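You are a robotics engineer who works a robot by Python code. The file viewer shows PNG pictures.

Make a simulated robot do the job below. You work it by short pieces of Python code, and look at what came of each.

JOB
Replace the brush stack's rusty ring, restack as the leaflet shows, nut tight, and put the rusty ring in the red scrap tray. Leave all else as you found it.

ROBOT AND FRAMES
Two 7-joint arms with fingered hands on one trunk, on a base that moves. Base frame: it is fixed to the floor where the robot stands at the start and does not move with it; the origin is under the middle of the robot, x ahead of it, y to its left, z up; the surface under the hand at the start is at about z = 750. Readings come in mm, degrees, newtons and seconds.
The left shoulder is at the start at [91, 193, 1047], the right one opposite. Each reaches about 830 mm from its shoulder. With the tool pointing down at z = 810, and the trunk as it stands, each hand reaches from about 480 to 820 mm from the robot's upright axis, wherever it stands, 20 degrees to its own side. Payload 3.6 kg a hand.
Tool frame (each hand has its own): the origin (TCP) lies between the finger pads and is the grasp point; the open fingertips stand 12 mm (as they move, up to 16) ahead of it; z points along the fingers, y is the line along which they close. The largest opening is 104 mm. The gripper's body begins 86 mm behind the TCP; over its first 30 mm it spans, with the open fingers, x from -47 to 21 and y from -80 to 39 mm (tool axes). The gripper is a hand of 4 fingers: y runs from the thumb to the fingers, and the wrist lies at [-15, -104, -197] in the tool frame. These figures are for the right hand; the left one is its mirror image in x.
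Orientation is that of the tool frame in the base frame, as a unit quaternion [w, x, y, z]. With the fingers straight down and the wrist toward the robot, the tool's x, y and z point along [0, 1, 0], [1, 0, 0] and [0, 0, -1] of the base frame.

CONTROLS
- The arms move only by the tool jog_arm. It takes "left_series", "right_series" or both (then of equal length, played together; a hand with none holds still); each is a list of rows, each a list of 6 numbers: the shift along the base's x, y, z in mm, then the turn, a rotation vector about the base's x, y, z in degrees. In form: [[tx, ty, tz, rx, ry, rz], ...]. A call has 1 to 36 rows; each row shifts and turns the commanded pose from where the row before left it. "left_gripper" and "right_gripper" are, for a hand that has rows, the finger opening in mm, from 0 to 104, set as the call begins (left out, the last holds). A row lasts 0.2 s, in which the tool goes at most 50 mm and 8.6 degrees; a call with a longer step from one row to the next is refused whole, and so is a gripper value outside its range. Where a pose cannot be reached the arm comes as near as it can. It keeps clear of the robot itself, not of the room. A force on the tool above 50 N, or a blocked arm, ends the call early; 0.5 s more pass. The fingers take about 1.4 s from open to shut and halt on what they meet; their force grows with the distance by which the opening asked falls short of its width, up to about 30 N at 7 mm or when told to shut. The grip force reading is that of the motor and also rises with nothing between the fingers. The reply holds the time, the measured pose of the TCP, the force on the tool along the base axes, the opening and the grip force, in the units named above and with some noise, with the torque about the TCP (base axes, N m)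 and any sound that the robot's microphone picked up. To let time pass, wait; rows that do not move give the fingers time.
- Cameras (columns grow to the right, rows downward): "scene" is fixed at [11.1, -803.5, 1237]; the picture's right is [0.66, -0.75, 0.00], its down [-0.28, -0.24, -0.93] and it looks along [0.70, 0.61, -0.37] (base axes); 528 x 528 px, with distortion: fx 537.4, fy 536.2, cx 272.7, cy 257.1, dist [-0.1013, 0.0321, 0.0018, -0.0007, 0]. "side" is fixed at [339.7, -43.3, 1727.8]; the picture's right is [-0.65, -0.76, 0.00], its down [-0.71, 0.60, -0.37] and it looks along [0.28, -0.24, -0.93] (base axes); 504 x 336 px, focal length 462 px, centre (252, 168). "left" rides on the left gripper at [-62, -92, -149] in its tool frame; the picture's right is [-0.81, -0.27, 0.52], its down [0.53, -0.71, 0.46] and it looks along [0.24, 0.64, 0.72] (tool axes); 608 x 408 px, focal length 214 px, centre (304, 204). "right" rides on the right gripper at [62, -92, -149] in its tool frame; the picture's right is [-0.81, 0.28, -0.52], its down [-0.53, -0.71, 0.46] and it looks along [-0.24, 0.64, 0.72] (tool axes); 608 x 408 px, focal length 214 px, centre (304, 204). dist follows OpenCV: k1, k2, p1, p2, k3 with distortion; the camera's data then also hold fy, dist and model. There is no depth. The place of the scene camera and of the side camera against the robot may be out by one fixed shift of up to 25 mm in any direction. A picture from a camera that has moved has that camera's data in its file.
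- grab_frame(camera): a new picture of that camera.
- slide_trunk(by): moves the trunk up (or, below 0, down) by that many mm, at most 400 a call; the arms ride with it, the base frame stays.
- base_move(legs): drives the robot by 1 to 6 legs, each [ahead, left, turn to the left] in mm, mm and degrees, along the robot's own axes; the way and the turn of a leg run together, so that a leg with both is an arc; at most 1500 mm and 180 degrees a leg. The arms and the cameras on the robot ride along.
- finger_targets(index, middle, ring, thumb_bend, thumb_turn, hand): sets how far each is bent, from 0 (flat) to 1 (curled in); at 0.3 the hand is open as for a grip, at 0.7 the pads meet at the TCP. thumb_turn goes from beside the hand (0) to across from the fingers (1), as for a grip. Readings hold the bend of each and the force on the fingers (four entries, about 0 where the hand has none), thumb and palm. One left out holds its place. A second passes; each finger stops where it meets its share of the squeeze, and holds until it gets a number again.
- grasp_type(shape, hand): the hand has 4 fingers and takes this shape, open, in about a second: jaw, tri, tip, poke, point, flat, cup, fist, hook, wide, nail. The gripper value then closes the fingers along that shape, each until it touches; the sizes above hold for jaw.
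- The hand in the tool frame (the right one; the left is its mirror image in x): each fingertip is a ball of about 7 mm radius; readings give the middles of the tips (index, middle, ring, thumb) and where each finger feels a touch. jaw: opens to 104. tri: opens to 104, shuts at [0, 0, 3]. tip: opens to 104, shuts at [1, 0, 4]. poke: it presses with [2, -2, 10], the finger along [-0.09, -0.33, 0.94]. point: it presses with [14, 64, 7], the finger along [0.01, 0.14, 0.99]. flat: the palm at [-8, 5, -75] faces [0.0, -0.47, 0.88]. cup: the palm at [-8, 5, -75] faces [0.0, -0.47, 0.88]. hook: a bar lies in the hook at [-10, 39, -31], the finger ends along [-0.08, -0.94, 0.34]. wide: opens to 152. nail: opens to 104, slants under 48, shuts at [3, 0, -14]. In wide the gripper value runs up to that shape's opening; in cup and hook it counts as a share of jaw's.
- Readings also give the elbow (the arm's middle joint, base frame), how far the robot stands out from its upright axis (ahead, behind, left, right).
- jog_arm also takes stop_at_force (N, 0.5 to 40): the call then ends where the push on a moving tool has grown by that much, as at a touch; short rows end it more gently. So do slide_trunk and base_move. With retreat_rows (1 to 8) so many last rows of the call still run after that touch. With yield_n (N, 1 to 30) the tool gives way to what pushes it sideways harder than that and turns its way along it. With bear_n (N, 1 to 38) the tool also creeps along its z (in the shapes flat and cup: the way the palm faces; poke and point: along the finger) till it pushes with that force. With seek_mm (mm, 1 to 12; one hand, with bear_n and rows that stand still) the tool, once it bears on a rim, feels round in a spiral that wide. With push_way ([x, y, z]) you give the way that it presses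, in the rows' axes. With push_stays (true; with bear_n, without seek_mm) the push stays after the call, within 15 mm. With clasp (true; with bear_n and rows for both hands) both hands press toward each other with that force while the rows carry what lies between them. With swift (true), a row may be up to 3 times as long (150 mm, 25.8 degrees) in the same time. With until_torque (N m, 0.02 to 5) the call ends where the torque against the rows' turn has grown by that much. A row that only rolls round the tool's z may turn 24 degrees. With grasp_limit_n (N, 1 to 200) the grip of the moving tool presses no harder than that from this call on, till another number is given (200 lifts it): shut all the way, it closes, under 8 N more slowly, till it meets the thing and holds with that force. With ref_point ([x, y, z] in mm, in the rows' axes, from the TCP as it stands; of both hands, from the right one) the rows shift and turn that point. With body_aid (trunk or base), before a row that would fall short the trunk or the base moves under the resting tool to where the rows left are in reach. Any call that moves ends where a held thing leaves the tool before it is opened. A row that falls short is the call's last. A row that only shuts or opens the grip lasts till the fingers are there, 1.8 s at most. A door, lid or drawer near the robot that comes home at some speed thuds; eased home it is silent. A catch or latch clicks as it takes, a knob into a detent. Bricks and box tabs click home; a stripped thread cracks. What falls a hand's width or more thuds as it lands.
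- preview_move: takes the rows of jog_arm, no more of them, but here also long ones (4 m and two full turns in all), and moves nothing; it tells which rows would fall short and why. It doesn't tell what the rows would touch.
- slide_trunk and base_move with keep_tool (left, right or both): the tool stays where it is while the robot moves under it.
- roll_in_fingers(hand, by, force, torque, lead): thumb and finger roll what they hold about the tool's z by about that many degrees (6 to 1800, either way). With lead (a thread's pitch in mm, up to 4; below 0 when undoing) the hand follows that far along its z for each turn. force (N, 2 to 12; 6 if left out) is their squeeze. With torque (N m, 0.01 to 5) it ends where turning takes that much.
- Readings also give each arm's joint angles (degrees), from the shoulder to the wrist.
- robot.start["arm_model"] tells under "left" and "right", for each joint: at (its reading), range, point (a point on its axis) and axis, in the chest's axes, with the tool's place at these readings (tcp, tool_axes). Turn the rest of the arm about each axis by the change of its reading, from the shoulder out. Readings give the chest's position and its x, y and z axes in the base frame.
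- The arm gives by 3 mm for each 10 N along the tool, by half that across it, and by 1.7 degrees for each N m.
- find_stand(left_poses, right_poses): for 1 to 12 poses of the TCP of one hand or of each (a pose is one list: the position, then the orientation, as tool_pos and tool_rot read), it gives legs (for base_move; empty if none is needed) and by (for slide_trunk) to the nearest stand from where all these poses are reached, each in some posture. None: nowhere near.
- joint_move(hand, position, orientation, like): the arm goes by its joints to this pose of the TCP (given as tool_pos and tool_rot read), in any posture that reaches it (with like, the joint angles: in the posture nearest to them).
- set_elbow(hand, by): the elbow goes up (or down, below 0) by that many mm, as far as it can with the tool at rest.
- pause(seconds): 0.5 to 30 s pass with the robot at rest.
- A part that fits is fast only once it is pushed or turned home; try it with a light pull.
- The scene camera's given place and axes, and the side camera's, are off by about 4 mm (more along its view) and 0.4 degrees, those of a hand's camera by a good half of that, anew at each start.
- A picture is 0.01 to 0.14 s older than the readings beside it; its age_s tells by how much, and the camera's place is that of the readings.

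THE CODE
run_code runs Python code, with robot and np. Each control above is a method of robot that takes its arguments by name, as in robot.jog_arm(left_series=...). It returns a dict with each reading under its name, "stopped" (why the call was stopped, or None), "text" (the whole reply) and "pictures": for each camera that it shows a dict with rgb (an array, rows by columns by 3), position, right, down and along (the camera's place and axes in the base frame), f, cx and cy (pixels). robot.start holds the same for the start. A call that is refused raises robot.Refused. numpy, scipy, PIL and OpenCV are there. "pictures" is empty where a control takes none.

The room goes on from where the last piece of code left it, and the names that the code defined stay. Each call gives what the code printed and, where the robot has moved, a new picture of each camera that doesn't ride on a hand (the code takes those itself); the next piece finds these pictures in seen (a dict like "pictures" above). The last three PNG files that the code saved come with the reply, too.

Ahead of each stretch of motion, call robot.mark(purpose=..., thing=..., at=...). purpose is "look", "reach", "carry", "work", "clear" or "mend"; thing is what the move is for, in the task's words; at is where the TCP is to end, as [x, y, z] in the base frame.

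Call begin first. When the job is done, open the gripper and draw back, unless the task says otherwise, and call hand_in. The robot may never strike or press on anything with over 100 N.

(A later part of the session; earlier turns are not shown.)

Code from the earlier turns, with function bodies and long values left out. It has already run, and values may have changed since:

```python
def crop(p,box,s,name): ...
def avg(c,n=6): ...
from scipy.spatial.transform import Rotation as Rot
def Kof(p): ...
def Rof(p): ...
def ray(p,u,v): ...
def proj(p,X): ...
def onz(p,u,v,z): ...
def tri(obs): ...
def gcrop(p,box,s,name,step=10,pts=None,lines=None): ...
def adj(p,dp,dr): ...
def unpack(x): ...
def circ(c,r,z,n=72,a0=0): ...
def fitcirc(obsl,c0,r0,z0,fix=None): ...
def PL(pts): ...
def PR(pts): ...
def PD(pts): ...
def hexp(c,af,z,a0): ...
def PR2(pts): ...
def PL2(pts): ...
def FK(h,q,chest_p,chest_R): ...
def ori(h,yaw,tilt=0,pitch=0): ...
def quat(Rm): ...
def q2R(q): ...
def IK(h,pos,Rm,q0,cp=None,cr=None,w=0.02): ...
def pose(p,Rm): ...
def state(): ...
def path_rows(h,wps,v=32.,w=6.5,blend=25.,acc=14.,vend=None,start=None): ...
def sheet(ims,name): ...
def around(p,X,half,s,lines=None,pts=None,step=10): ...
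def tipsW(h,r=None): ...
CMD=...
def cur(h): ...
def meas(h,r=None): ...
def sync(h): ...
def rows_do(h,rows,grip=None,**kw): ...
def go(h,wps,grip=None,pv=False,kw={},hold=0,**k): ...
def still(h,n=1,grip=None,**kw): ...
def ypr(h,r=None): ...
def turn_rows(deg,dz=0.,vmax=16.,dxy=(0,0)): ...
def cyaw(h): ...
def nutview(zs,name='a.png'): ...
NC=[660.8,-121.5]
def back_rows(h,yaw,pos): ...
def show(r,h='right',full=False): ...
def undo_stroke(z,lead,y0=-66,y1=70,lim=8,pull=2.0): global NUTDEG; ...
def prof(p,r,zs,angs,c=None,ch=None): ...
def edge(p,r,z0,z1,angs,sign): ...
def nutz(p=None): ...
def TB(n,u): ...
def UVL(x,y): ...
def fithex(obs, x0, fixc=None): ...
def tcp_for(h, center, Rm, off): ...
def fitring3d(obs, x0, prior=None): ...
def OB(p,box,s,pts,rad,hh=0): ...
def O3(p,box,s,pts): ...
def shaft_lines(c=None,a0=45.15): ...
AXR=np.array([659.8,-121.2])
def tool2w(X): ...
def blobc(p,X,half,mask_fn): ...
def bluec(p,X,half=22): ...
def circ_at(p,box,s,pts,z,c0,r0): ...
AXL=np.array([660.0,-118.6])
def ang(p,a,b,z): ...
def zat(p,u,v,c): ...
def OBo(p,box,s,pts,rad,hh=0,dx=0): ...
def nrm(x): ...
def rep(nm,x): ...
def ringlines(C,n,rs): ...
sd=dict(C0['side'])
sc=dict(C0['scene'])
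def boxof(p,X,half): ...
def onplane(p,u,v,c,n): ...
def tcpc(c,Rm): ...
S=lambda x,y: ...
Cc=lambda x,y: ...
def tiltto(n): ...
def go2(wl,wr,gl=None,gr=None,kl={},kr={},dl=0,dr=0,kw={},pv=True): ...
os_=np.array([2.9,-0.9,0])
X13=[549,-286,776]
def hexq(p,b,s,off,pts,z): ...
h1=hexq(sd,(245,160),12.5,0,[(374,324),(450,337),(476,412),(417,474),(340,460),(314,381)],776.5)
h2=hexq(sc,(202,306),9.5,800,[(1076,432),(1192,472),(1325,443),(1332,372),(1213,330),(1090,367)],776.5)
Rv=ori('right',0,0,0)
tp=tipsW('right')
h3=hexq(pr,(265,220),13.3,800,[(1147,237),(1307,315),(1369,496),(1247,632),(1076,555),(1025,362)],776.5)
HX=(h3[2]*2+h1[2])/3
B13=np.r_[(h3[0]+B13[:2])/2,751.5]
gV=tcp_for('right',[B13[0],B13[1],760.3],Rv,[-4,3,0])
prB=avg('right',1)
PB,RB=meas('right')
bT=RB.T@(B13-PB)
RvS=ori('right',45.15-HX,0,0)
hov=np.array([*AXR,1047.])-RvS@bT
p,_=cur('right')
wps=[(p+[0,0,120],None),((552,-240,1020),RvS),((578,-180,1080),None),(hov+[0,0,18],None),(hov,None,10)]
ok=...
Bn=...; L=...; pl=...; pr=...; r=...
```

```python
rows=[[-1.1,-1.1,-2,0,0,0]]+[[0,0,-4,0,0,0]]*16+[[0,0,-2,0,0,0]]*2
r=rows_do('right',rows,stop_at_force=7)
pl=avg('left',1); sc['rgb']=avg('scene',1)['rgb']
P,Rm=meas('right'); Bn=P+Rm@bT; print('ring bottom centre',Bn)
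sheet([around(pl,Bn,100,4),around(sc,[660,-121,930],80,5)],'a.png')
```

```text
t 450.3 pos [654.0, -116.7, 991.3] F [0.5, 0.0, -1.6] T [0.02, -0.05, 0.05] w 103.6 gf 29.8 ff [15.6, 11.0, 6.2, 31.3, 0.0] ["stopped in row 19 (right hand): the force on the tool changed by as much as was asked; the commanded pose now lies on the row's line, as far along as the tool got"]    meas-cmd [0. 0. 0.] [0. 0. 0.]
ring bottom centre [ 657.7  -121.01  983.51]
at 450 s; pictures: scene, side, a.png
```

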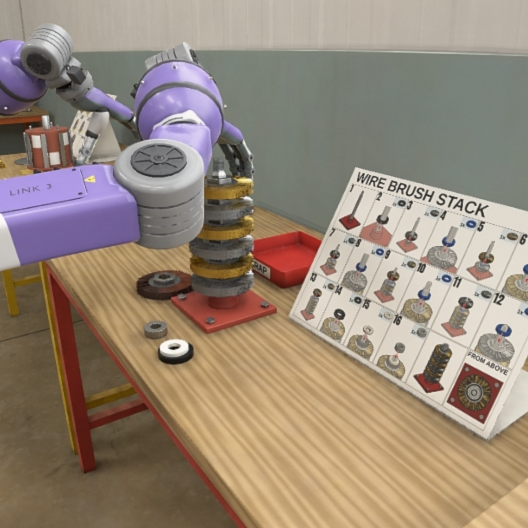

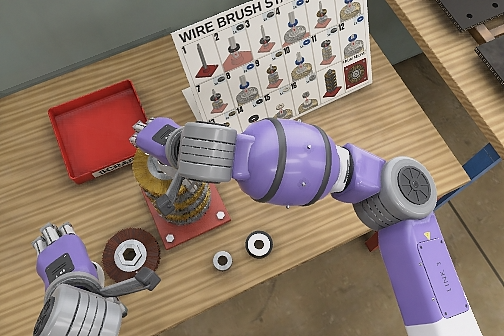

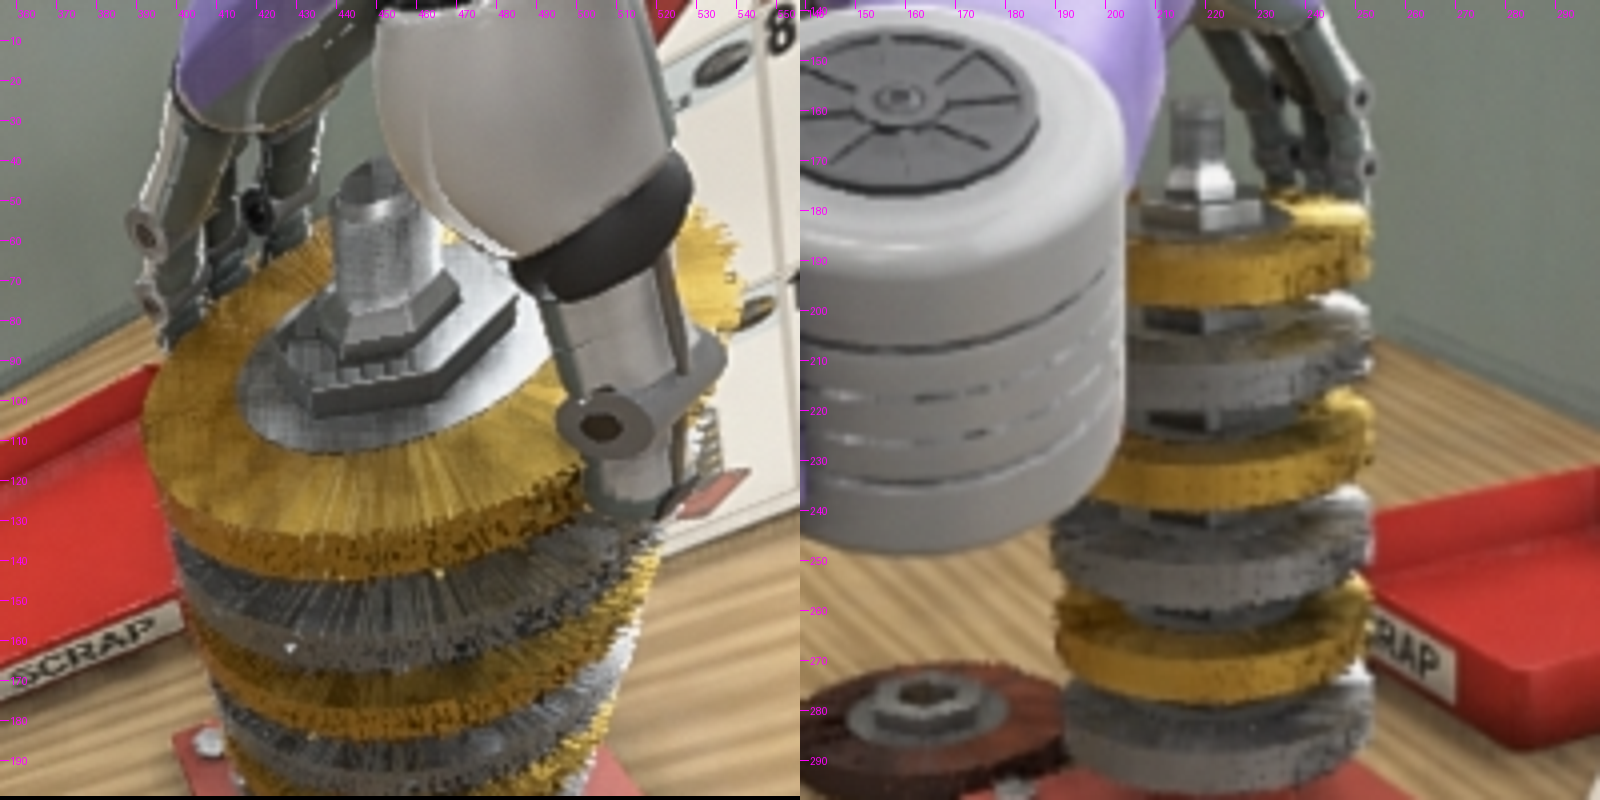

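```python
sd['rgb']=avg('side',6)['rgb']
XC=[498,-145,762]
sheet([around(sd,XC,40,11)],'b.png'); print(boxof(sd,XC,40))
robot.mark(purpose='clear',thing='top brass ring',at=[654,-117,1055])
r=still('right',2,grip=135)
p,_=cur('right')
Rc=ori('right',15,0,0)
gC=np.array([488.8,-183.6,762.6])
robot.mark(purpose='reach',thing='black collar with the white washer',at=[float(x) for x in gC])
r=go('right',[(p+[0,-5,58],None,25),((600,-200,1062),None),((510,-205,980),Rc),(gC+[0,0,85],None),(gC+[0,0,45],None,16)],pv=True,blend=22,v=38)
r=robot.grasp_type(shape='tri',hand='right'); show(r,'right')
pr=avg('right',3); pl=avg('left',4); sc['rgb']=avg('scene',4)['rgb']; tp=tipsW('right'); print(tp)
Cc0=np.array([488,-184,760.])
L=[circ(Cc0,28.5,760),circ(Cc0,23,765.5),circ(Cc0,10.5,765.5)]
sheet([around(pr,Cc0,55,7,lines=L),around(pl,[660,-119,1005],70,5.5)],'a.png'); print(boxof(pr,Cc0,55))
```

```text
(201, 214)
t 452.3 pos [655.6, -116.9, 991.2] F [-0.4, 0.2, -0.3] T [0.04, -0.03, 0.01] w 137.6 gf 0.0 ff [0.1, 0.0, 0.0, 0.0, 0.0]     meas-cmd [ 1.6 -0.2 -0.1] [0.08 0.09 0.  ]
16 rows; every row is in reach
t 456.0 pos [488.4, -184.6, 807.1] F [0.1, -0.5, -0.3] T [-0.02, -0.03, 0.03] w 137.6 gf 0.0 ff [0.1, 0.0, 0.1, 0.1, 0.0]     meas-cmd [-0.4 -1.  -0.5] [ 0.41 -0.03 -0.46]
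t 456.9 pos [488.3, -184.7, 807.3] F [0.1, -0.1, -0.4] T [0.02, -0.01, 0.01] w 103.7 gf 0.0 ff [0.0, 0.0, 0.1, 0.0, 0.0]  [[ 544.09 -162.37  804.25]
 [ 547.51 -179.14  803.48]
 [ 487.37 -210.98  859.08]
 [ 430.54 -199.78  805.88]]
(221, 206)
at 457 s; pictures: scene, side, b.png, a.png
```

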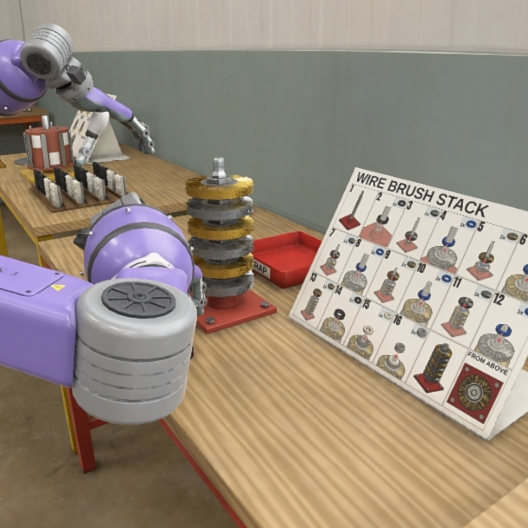

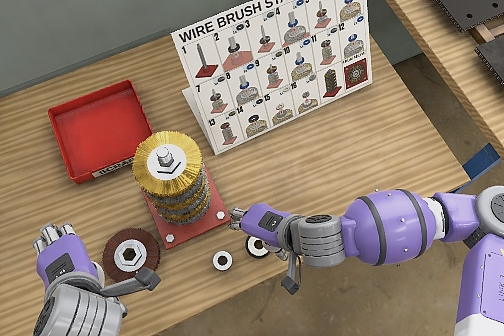

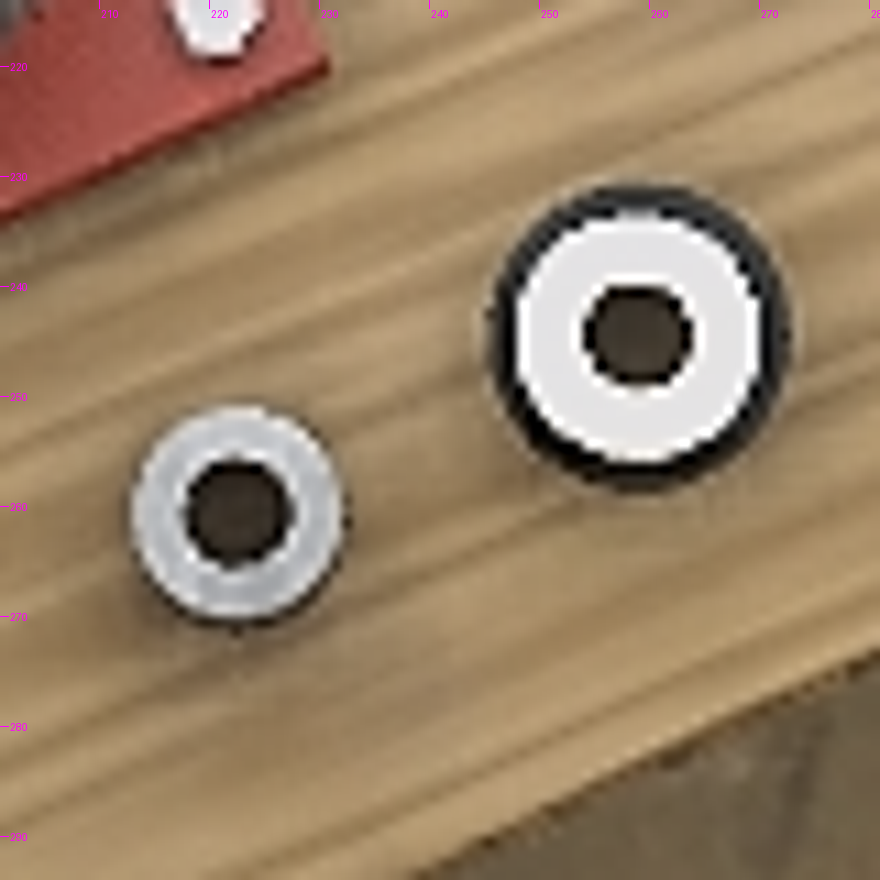

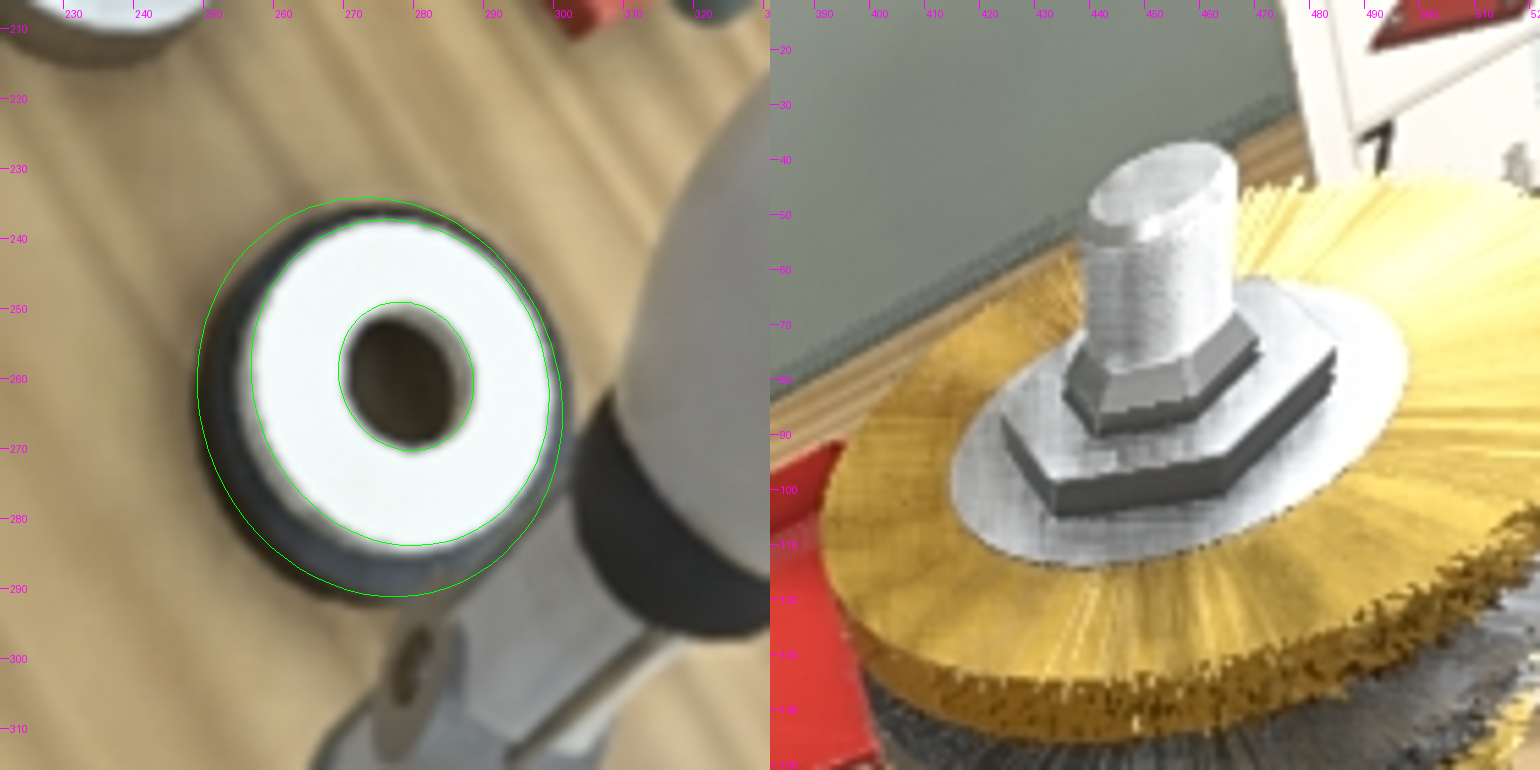

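```python
b=(201,214)
cw=circ_at(sd,b,11,[(518,337),(760,337),(638,213),(638,462)],765.5,(490,-184),23); cc=circ_at(sd,b,11,[(486,337),(793,337),(638,183),(638,492)],758,(490,-184),28.5); cn=circ_at(sd,b,11,[(131,511),(344,511),(237,405),(237,620)],767,(510,-104),20); print(cw,cc,cn)
COL=np.array([488.0,-184.4,751.5])
gC=np.array([488.4,-183.9,760.8])
r=go('right',[(gC+[0,0,16],None,14),(gC,None,4)],grip=69,blend=3,kw=dict(stop_at_force=3))
print(tipsW('right'))
r=still('right',4,grip=0,grasp_limit_n=10); print(tipsW('right'))
prB=avg('right',1); PB,RB=meas('right')
p,_=cur('right')
ok=48<r['right_grip_width']<59 and not r['stopped']
if ok:
    robot.mark(purpose='carry',thing='black collar with the white washer onto the shaft',at=[660.2,-121.6,1014])
    r=go('right',[(p+[0,0,16],None,8)]); ok=not r['stopped'] and r['right_grip_width']>48
    print(tipsW('right'))
pr=avg('right',2); P,Rm=meas('right'); cT=RB.T@(COL-PB); Cn=P+Rm@cT; print(cT)
LL=lambda C:[circ(C,28.5,C[2]+9),circ(C,23,C[2]+14),circ(C,10.5,C[2]+14)]
sheet([around(pr,Cn+[0,0,10],50,8,lines=LL(Cn)),around(prB,COL+[0,0,10],50,8,lines=LL(COL))],'a.png')
```

```text
[ 489.6 -185.    23.3] [ 490.7 -186.3   29.5] [ 512.4 -106.    19.9]
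t 459.7 pos [489.3, -183.9, 762.1] F [-1.5, 0.6, -0.1] T [0.02, 0.02, 0.0] w 58.3 gf 9.4 ff [0.1, 0.3, 0.1, 1.3, 0.1] ["stopped in row 7 (right hand): the force on the tool changed by as much as was asked; the commanded pose now lies on the row's line, as far along as the tool got"]    meas-cmd [0. 0. 0.] [0. 0. 0.]
[[ 522.98 -165.98  757.85]
 [ 525.56 -183.4   759.02]
 [ 488.86 -210.47  819.81]
 [ 455.57 -191.24  759.23]]
t 460.7 pos [489.5, -183.9, 762.0] F [1.2, 0.7, 0.5] T [0.03, -0.05, 0.0] w 50.4 gf 10.1 ff [3.1, 5.6, 0.1, 8.7, 0.0]     meas-cmd [ 0.2  0.  -0.1] [-0.07 -0.09 -0.  ]
[[ 518.92 -166.69  758.66]
 [ 523.1  -183.89  758.47]
 [ 491.2  -209.54  827.15]
 [ 456.91 -191.26  759.09]]
t 461.8 pos [488.7, -184.3, 779.3] F [-0.1, -0.7, -0.7] T [0.05, -0.02, -0.01] w 50.3 gf 9.8 ff [3.1, 5.5, 0.0, 8.9, 0.0]     meas-cmd [-0.6 -0.4  1.2] [-0.07 -0.09 -0.  ]
[[ 518.12 -167.09  775.96]
 [ 522.3  -184.29  775.77]
 [ 490.4  -209.94  844.45]
 [ 456.11 -191.66  776.39]]
[-0.16 -1.61 10.49]
at 462 s; pictures: scene, side, a.png
```

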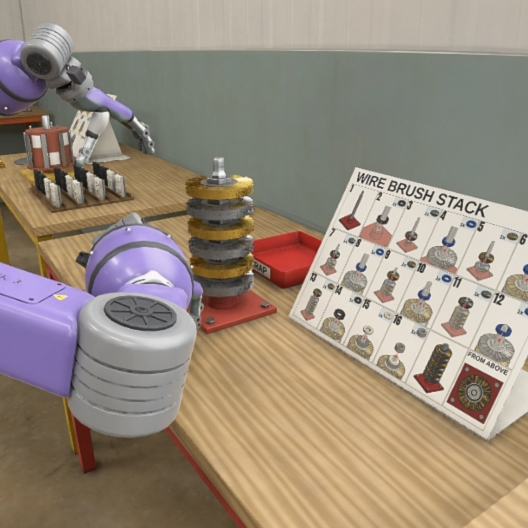

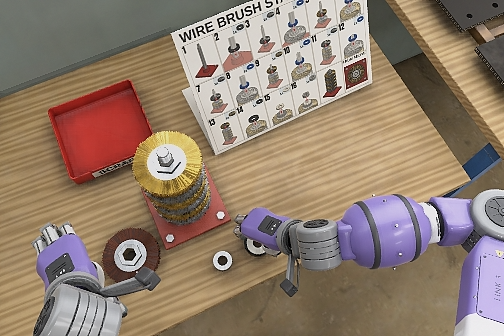

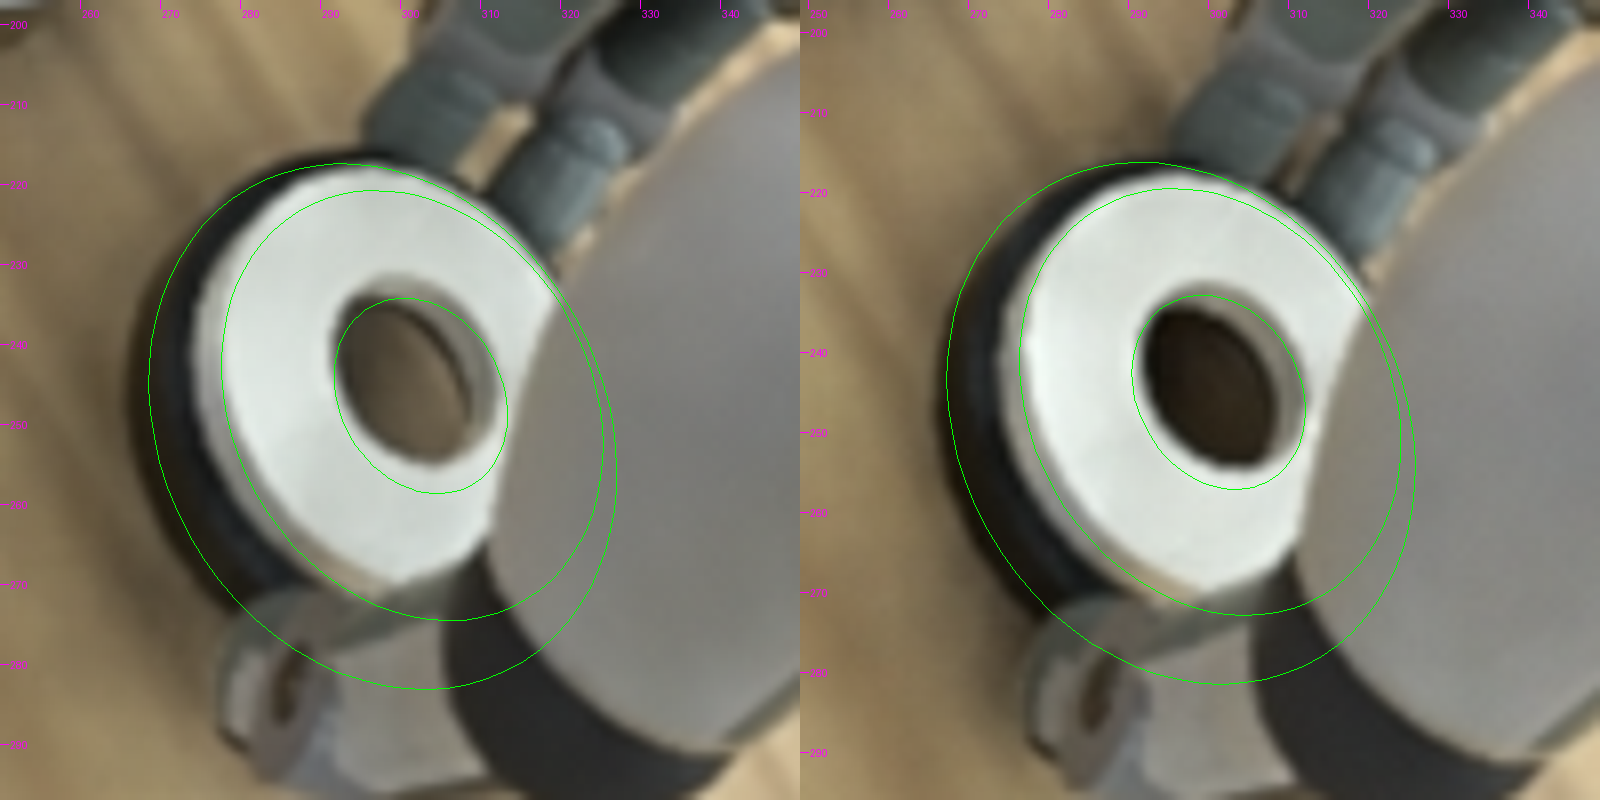

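```python
cT=np.array([1.2,0.5,10.5])
Rc2=cur('right')[1]
hov=np.array([*AXR,1046.])-Rc2@cT
p,_=cur('right')
r=go('right',[(p+[5,0,110],None),((535,-165,1040),None),((585,-145,1080),None),(hov+[0,0,16],None),(hov,None,10)],v=32,acc=9,pv=True)
pr=avg('right',2); pl=avg('left',2); sd['rgb']=avg('side',1)['rgb']; sc['rgb']=avg('scene',2)['rgb']
P,Rm=meas('right'); Cn=P+Rm@cT; print(Cn)
L=LL(Cn)+[circ(Cn,28.5,Cn[2]),circ(AXR,10,1038.6),circ(AXR,10,1015)]
sheet([around(pr,Cn+[0,0,5],50,8,lines=L),around(sc,Cn,28,14,lines=[l+os_ for l in L])],'a.png')
sheet([around(pl,Cn-[0,0,10],65,6,lines=[l+[0.2,2.6,0] for l in L]),around(sd,Cn,30,13,lines=[l+os_ for l in L])],'b.png')
```

```text
17 rows; every row is in reach
t 465.6 pos [659.8, -124.2, 1056.5] F [-0.1, -0.1, -1.9] T [0.03, 0.02, 0.03] w 50.2 gf 10.1 ff [3.4, 5.8, 0.0, 8.9, 0.0]     meas-cmd [ 0.19 -1.64  0.01] [-0.39 -0.13  0.07]
[ 660.01 -122.91 1046.  ]
at 466 s; pictures: scene, side, a.png, b.png
```

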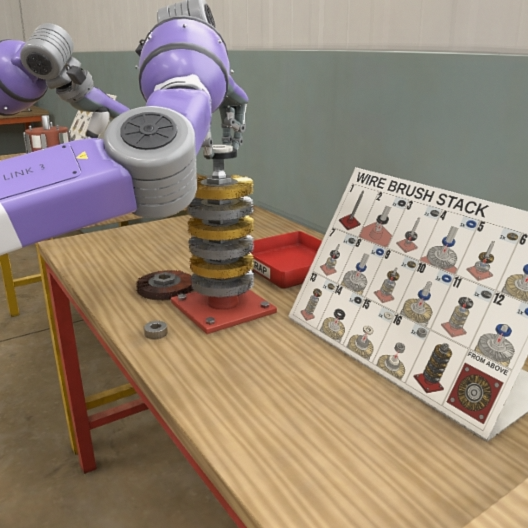

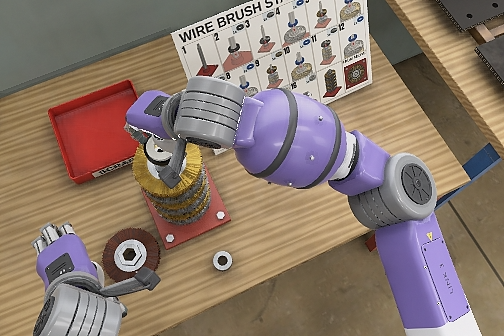

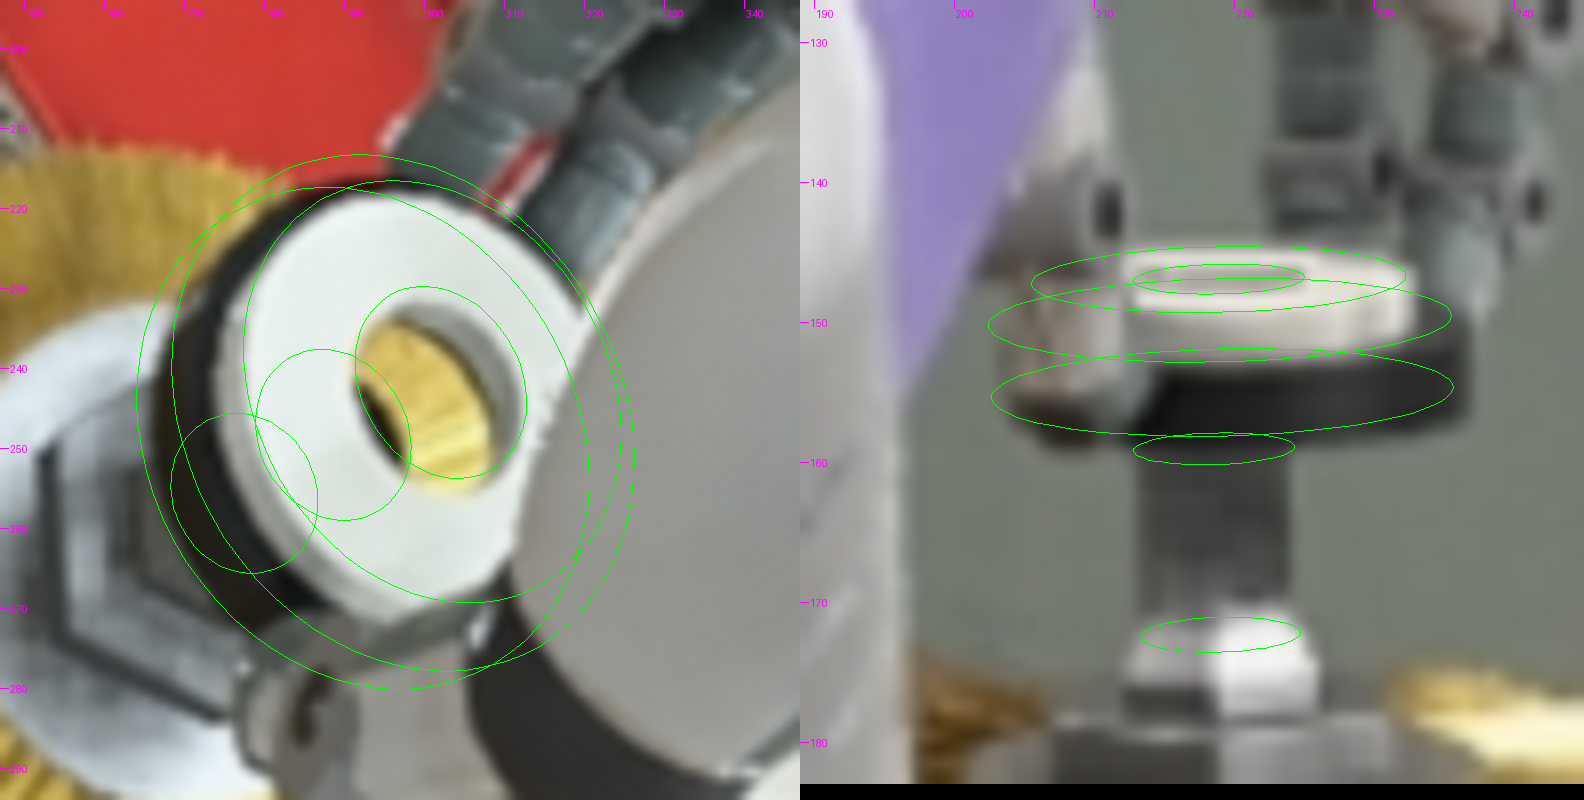

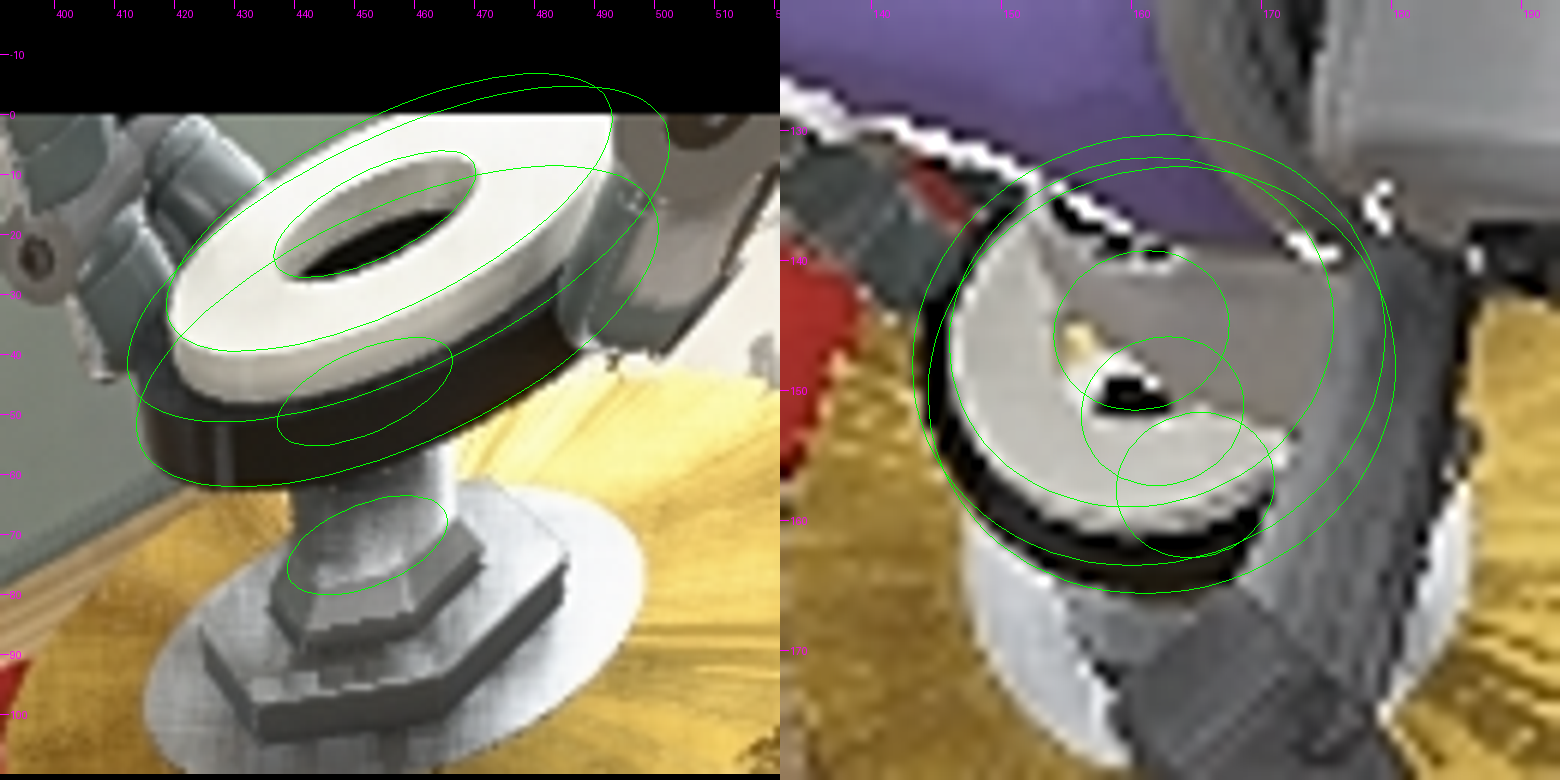

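```python
want=P+np.array([-0.9,1.9,0]); print(want)
r=rows_do('right',[[-0.6,1.2,-2,0,0,0],[-0.3,0.6,-4,0,0,0],[0,0,-4,0,0,0],[0,0,-3,0,0,0]],stop_at_force=3)
pr=avg('right',2); pl=avg('left',2); sc['rgb']=avg('scene',2)['rgb']
P,Rm=meas('right'); Cn=P+Rm@cT; print(Cn,P-want)
L=LL(Cn)+[circ(Cn,28.5,Cn[2]),circ(AXR,10,1038.6),circ(AXR,10,1015)]
sheet([around(pr,Cn+[0,0,5],40,10,lines=L),around(sc,Cn,28,14,lines=[l+os_ for l in L])],'a.png')
sheet([around(pl,Cn,55,7,lines=[l+[0.2,2.6,0] for l in L]),around(pl,Cn,55,7)],'b.png')
```

```text
[ 658.9 -122.3 1056.5]
t 466.7 pos [657.9, -119.5, 1042.3] F [0.0, 1.0, -1.1] T [-0.01, 0.01, 0.01] w 50.2 gf 10.0 ff [3.3, 5.8, 0.0, 9.1, 0.0]     meas-cmd [-0.81  1.26 -1.19] [-0.39 -0.13  0.07]
[ 658.11 -118.21 1031.8 ] [ -1.    2.8 -14.2]
at 467 s; pictures: scene, side, a.png, b.png
```

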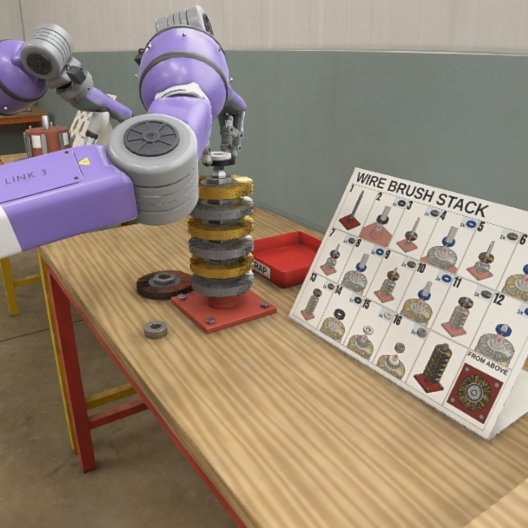

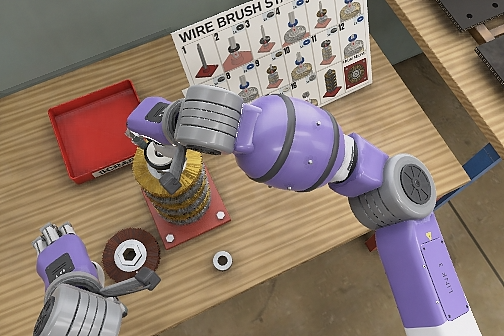

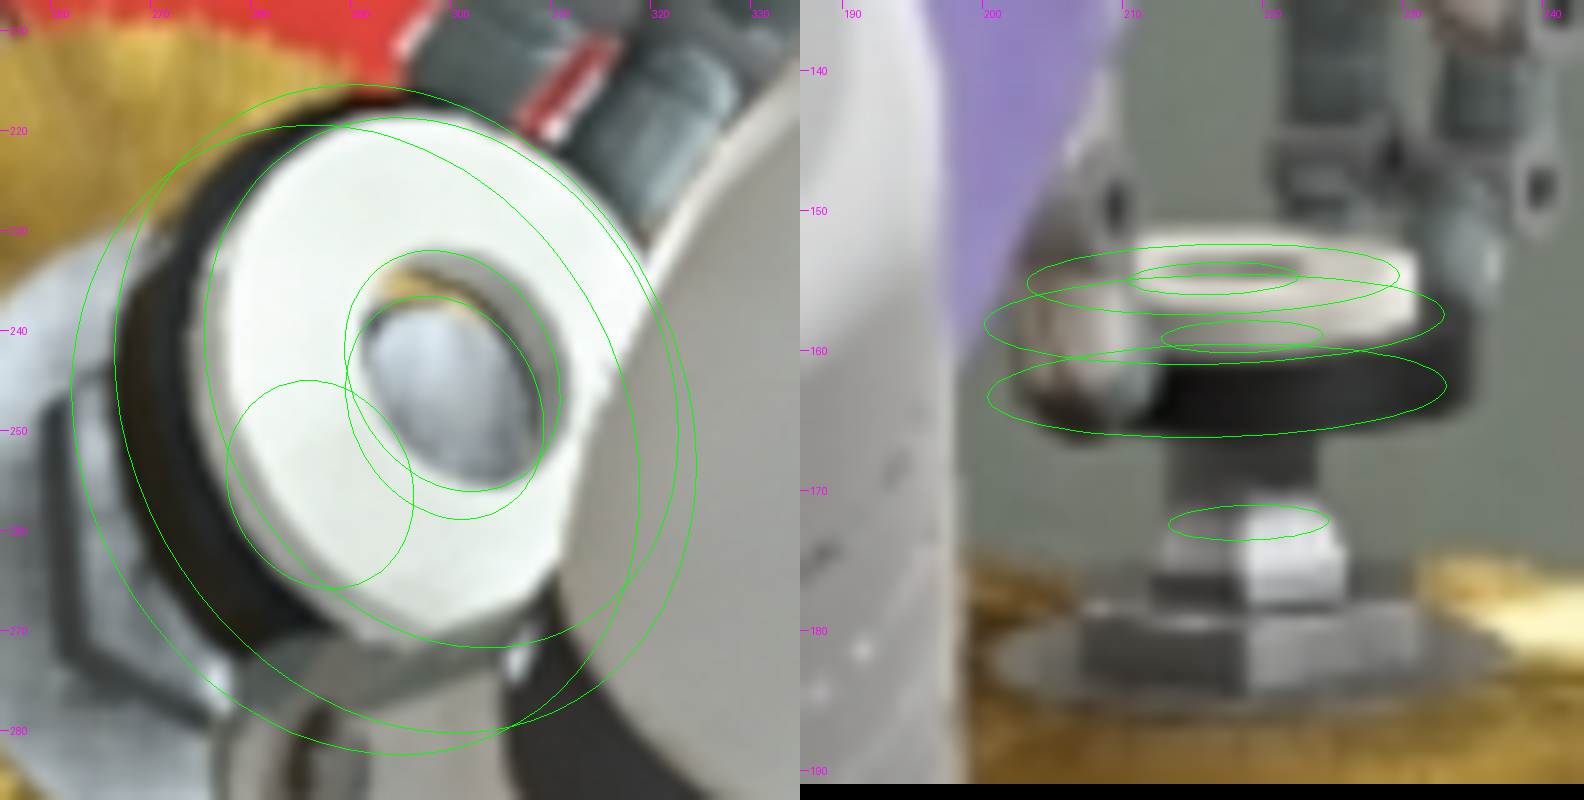

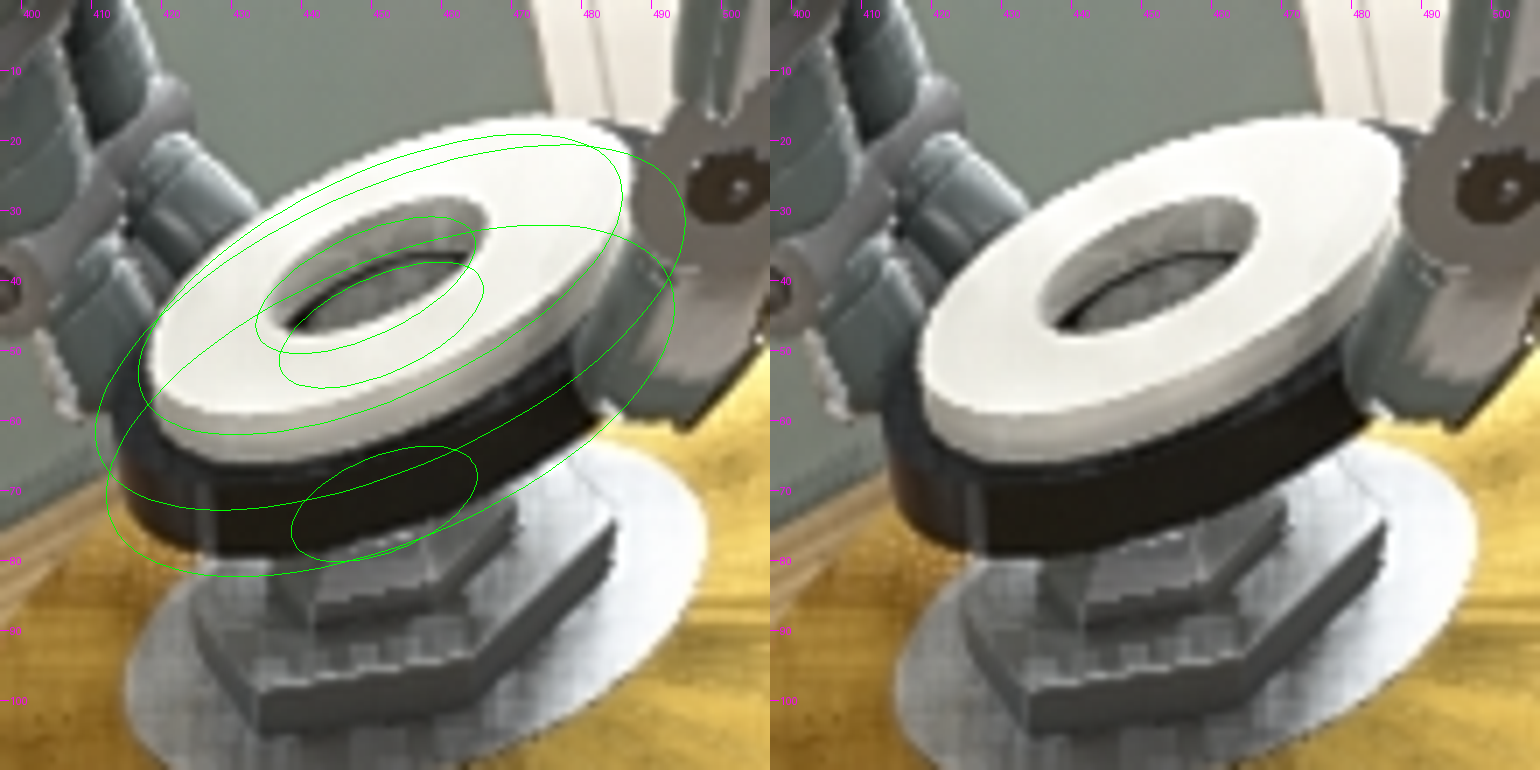

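```python
r=rows_do('right',[[-0.3,-1.3,-1,0,0,0],[0,0,-2,0,0,0],[0,0,-2.5,0,0,0],[0,0,-2.5,0,0,0]],stop_at_force=3)
pr=avg('right',2); pl=avg('left',2); sc['rgb']=avg('scene',2)['rgb']
P,Rm=meas('right'); Cn=P+Rm@cT; print(Cn,P-want)
sheet([around(pr,Cn+[0,0,5],40,8),around(pl,Cn,55,6),around(sc,Cn,28,11)],'a.png')
```

```text
t 467.9 pos [658.2, -123.0, 1033.5] F [0.5, 0.6, -2.3] T [0.0, 0.03, 0.01] w 50.2 gf 9.7 ff [3.4, 5.8, 0.0, 8.9, 0.0]     meas-cmd [-0.21 -0.94 -1.99] [-0.39 -0.13 -0.  ]
[ 658.41 -121.71 1023.  ] [ -0.7  -0.7 -23. ]
at 468 s; pictures: scene, side, a.png
```

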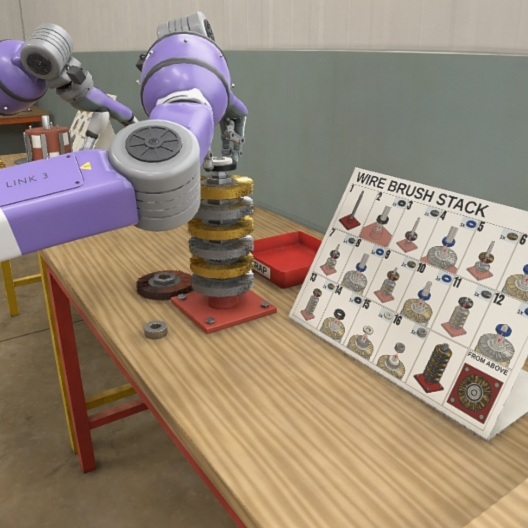

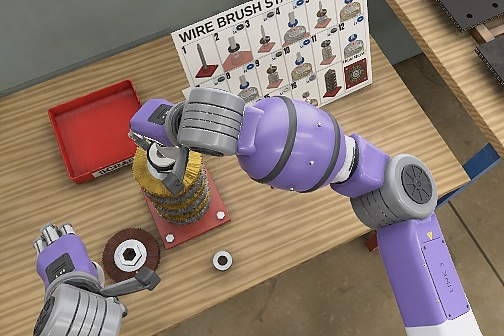

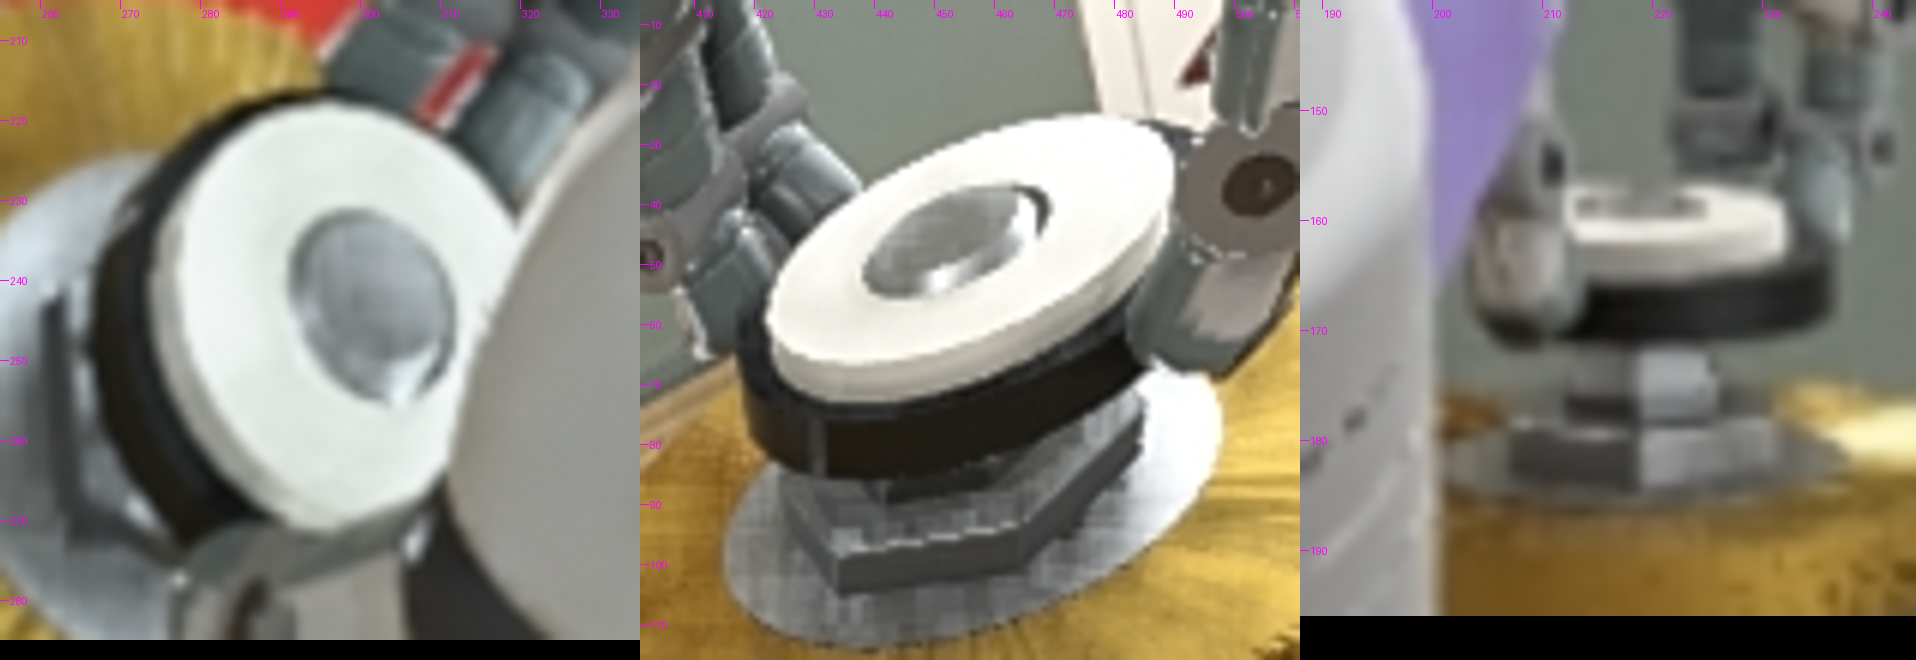

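```python
r=rows_do('right',[[0.5,0.3,-3,0,0,0]]+[[0,0,-4,0,0,0]]*3+[[0,0,-2.5,0,0,0]]*3,stop_at_force=4)
pl=avg('left',2); sc['rgb']=avg('scene',2)['rgb']
P,Rm=meas('right'); Cn=P+Rm@cT; print(Cn)
sheet([around(pl,Cn,55,7),around(sc,Cn,28,13)],'a.png')
```

```text
t 469.8 pos [658.6, -120.8, 1018.9] F [-1.9, 0.8, 0.4] T [0.02, -0.05, -0.02] w 50.2 gf 9.6 ff [3.3, 5.3, 0.0, 9.9, 0.0] ["stopped in row 7 (right hand): the force on the tool changed by as much as was asked; the commanded pose now lies on the row's line, as far along as the tool got"]    meas-cmd [0. 0. 0.] [0. 0. 0.]
[ 658.81 -119.51 1008.4 ]
at 470 s; pictures: scene, side, a.png
```

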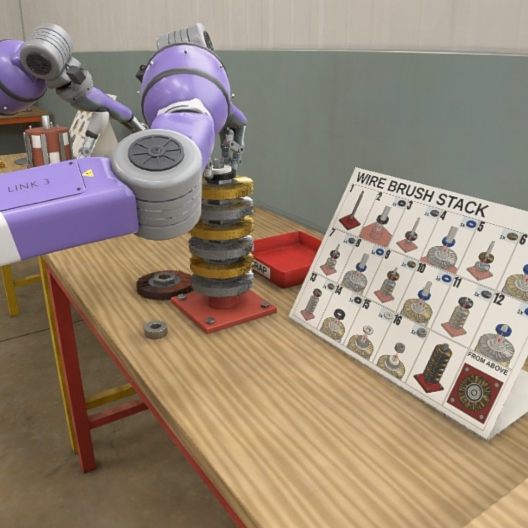

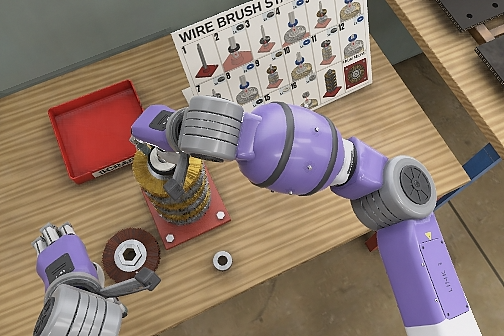

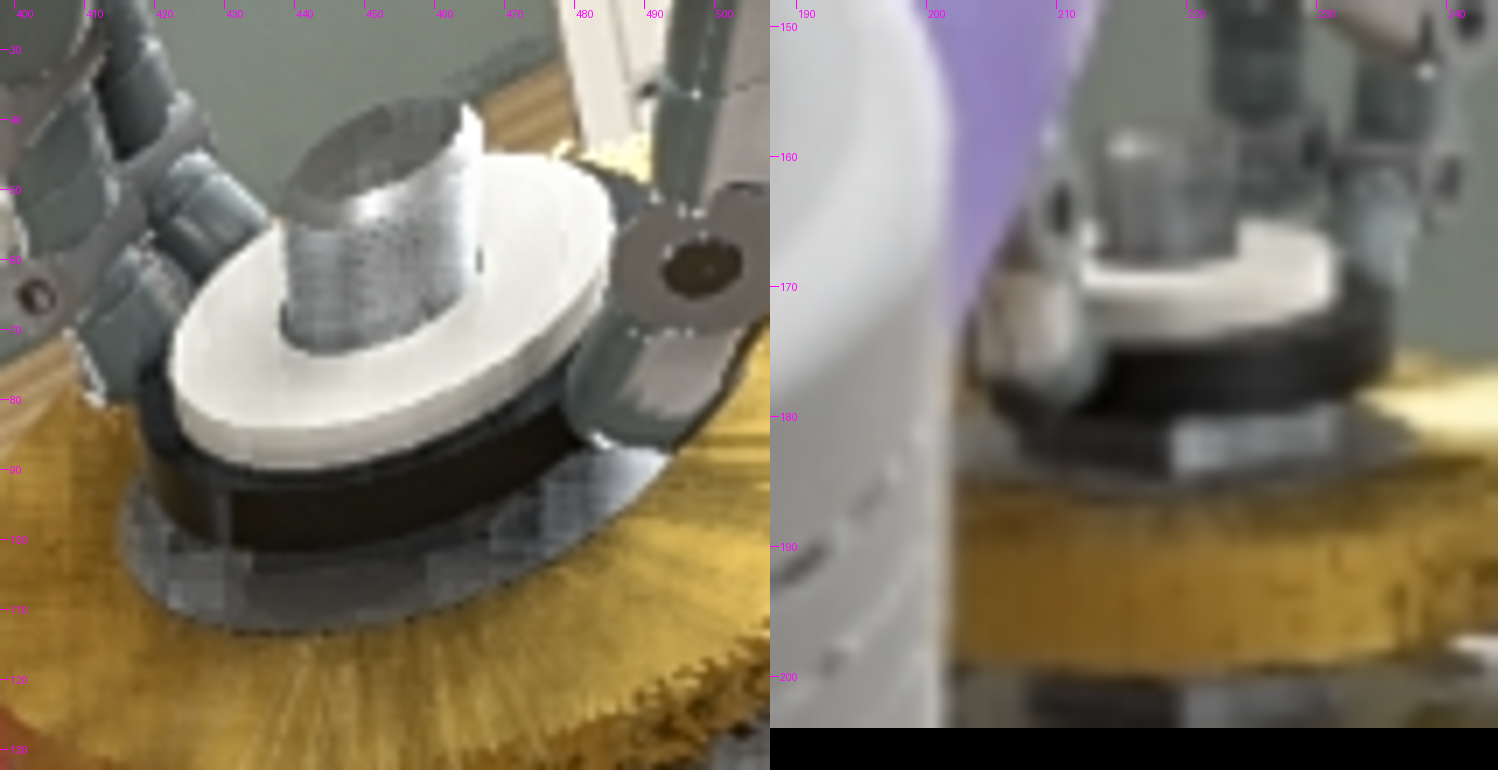

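```python
robot.mark(purpose='clear',thing='black collar',at=[658,-121,1060])
r=still('right',2,grip=70)
p,_=cur('right')
Rn=ori('right',20,0,0)
NUT=np.array([510.0,-105.4,751.5])
gN=np.array([510.3,-105.4,763.0])
robot.mark(purpose='reach',thing='nut',at=[float(x) for x in gN])
r=go('right',[(p+[0,0,45],None,22),((570,-125,1066),None),((505,-120,985),Rn),(gN+[-3,0,90],None),(gN+[0,0,30],None,16)],pv=True,blend=20,v=38)
pr=avg('right',3); pl=avg('left',5); sc['rgb']=avg('scene',4)['rgb']; tp=tipsW('right'); print(tp)
L=[circ(NUT,20,767.2),circ(NUT,10.5,767.2),circ(NUT,20,751.5)]
sheet([around(pr,NUT+[0,0,10],45,9,lines=L),around(pl,[660,-119,1015],55,7.3,lines=[circ(AXL,23,1014.35),circ(AXL,23,1019.5)])],'a.png')
print('washer bottom',edge(pl,23,1009,1017,np.arange(135,185,2),1))
print(NC)
```

```text
t 471.1 pos [659.5, -123.5, 1018.6] F [0.0, 0.0, 0.4] T [0.02, -0.01, -0.01] w 70.5 gf 0.1 ff [0.0, 0.0, 0.0, 0.1, 0.1]     meas-cmd [ 0.9 -2.7 -0.3] [0. 0. 0.]
16 rows; every row is in reach
t 474.8 pos [511.8, -106.5, 792.7] F [0.2, -0.2, -0.1] T [0.05, -0.01, 0.0] w 70.6 gf 0.1 ff [0.0, 0.1, 0.0, 0.0, 0.0]     meas-cmd [ 1.5 -1.1 -0.3] [ 0.38  0.15 -0.05]
[[ 548.35  -83.21  789.26]
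 [ 554.37 -100.39  789.43]
 [ 513.37 -133.06  848.52]
 [ 472.41 -121.09  789.2 ]]
washer bottom 1014.0999999999954
[660.8, -121.5]
at 475 s; pictures: scene, side, a.png
```

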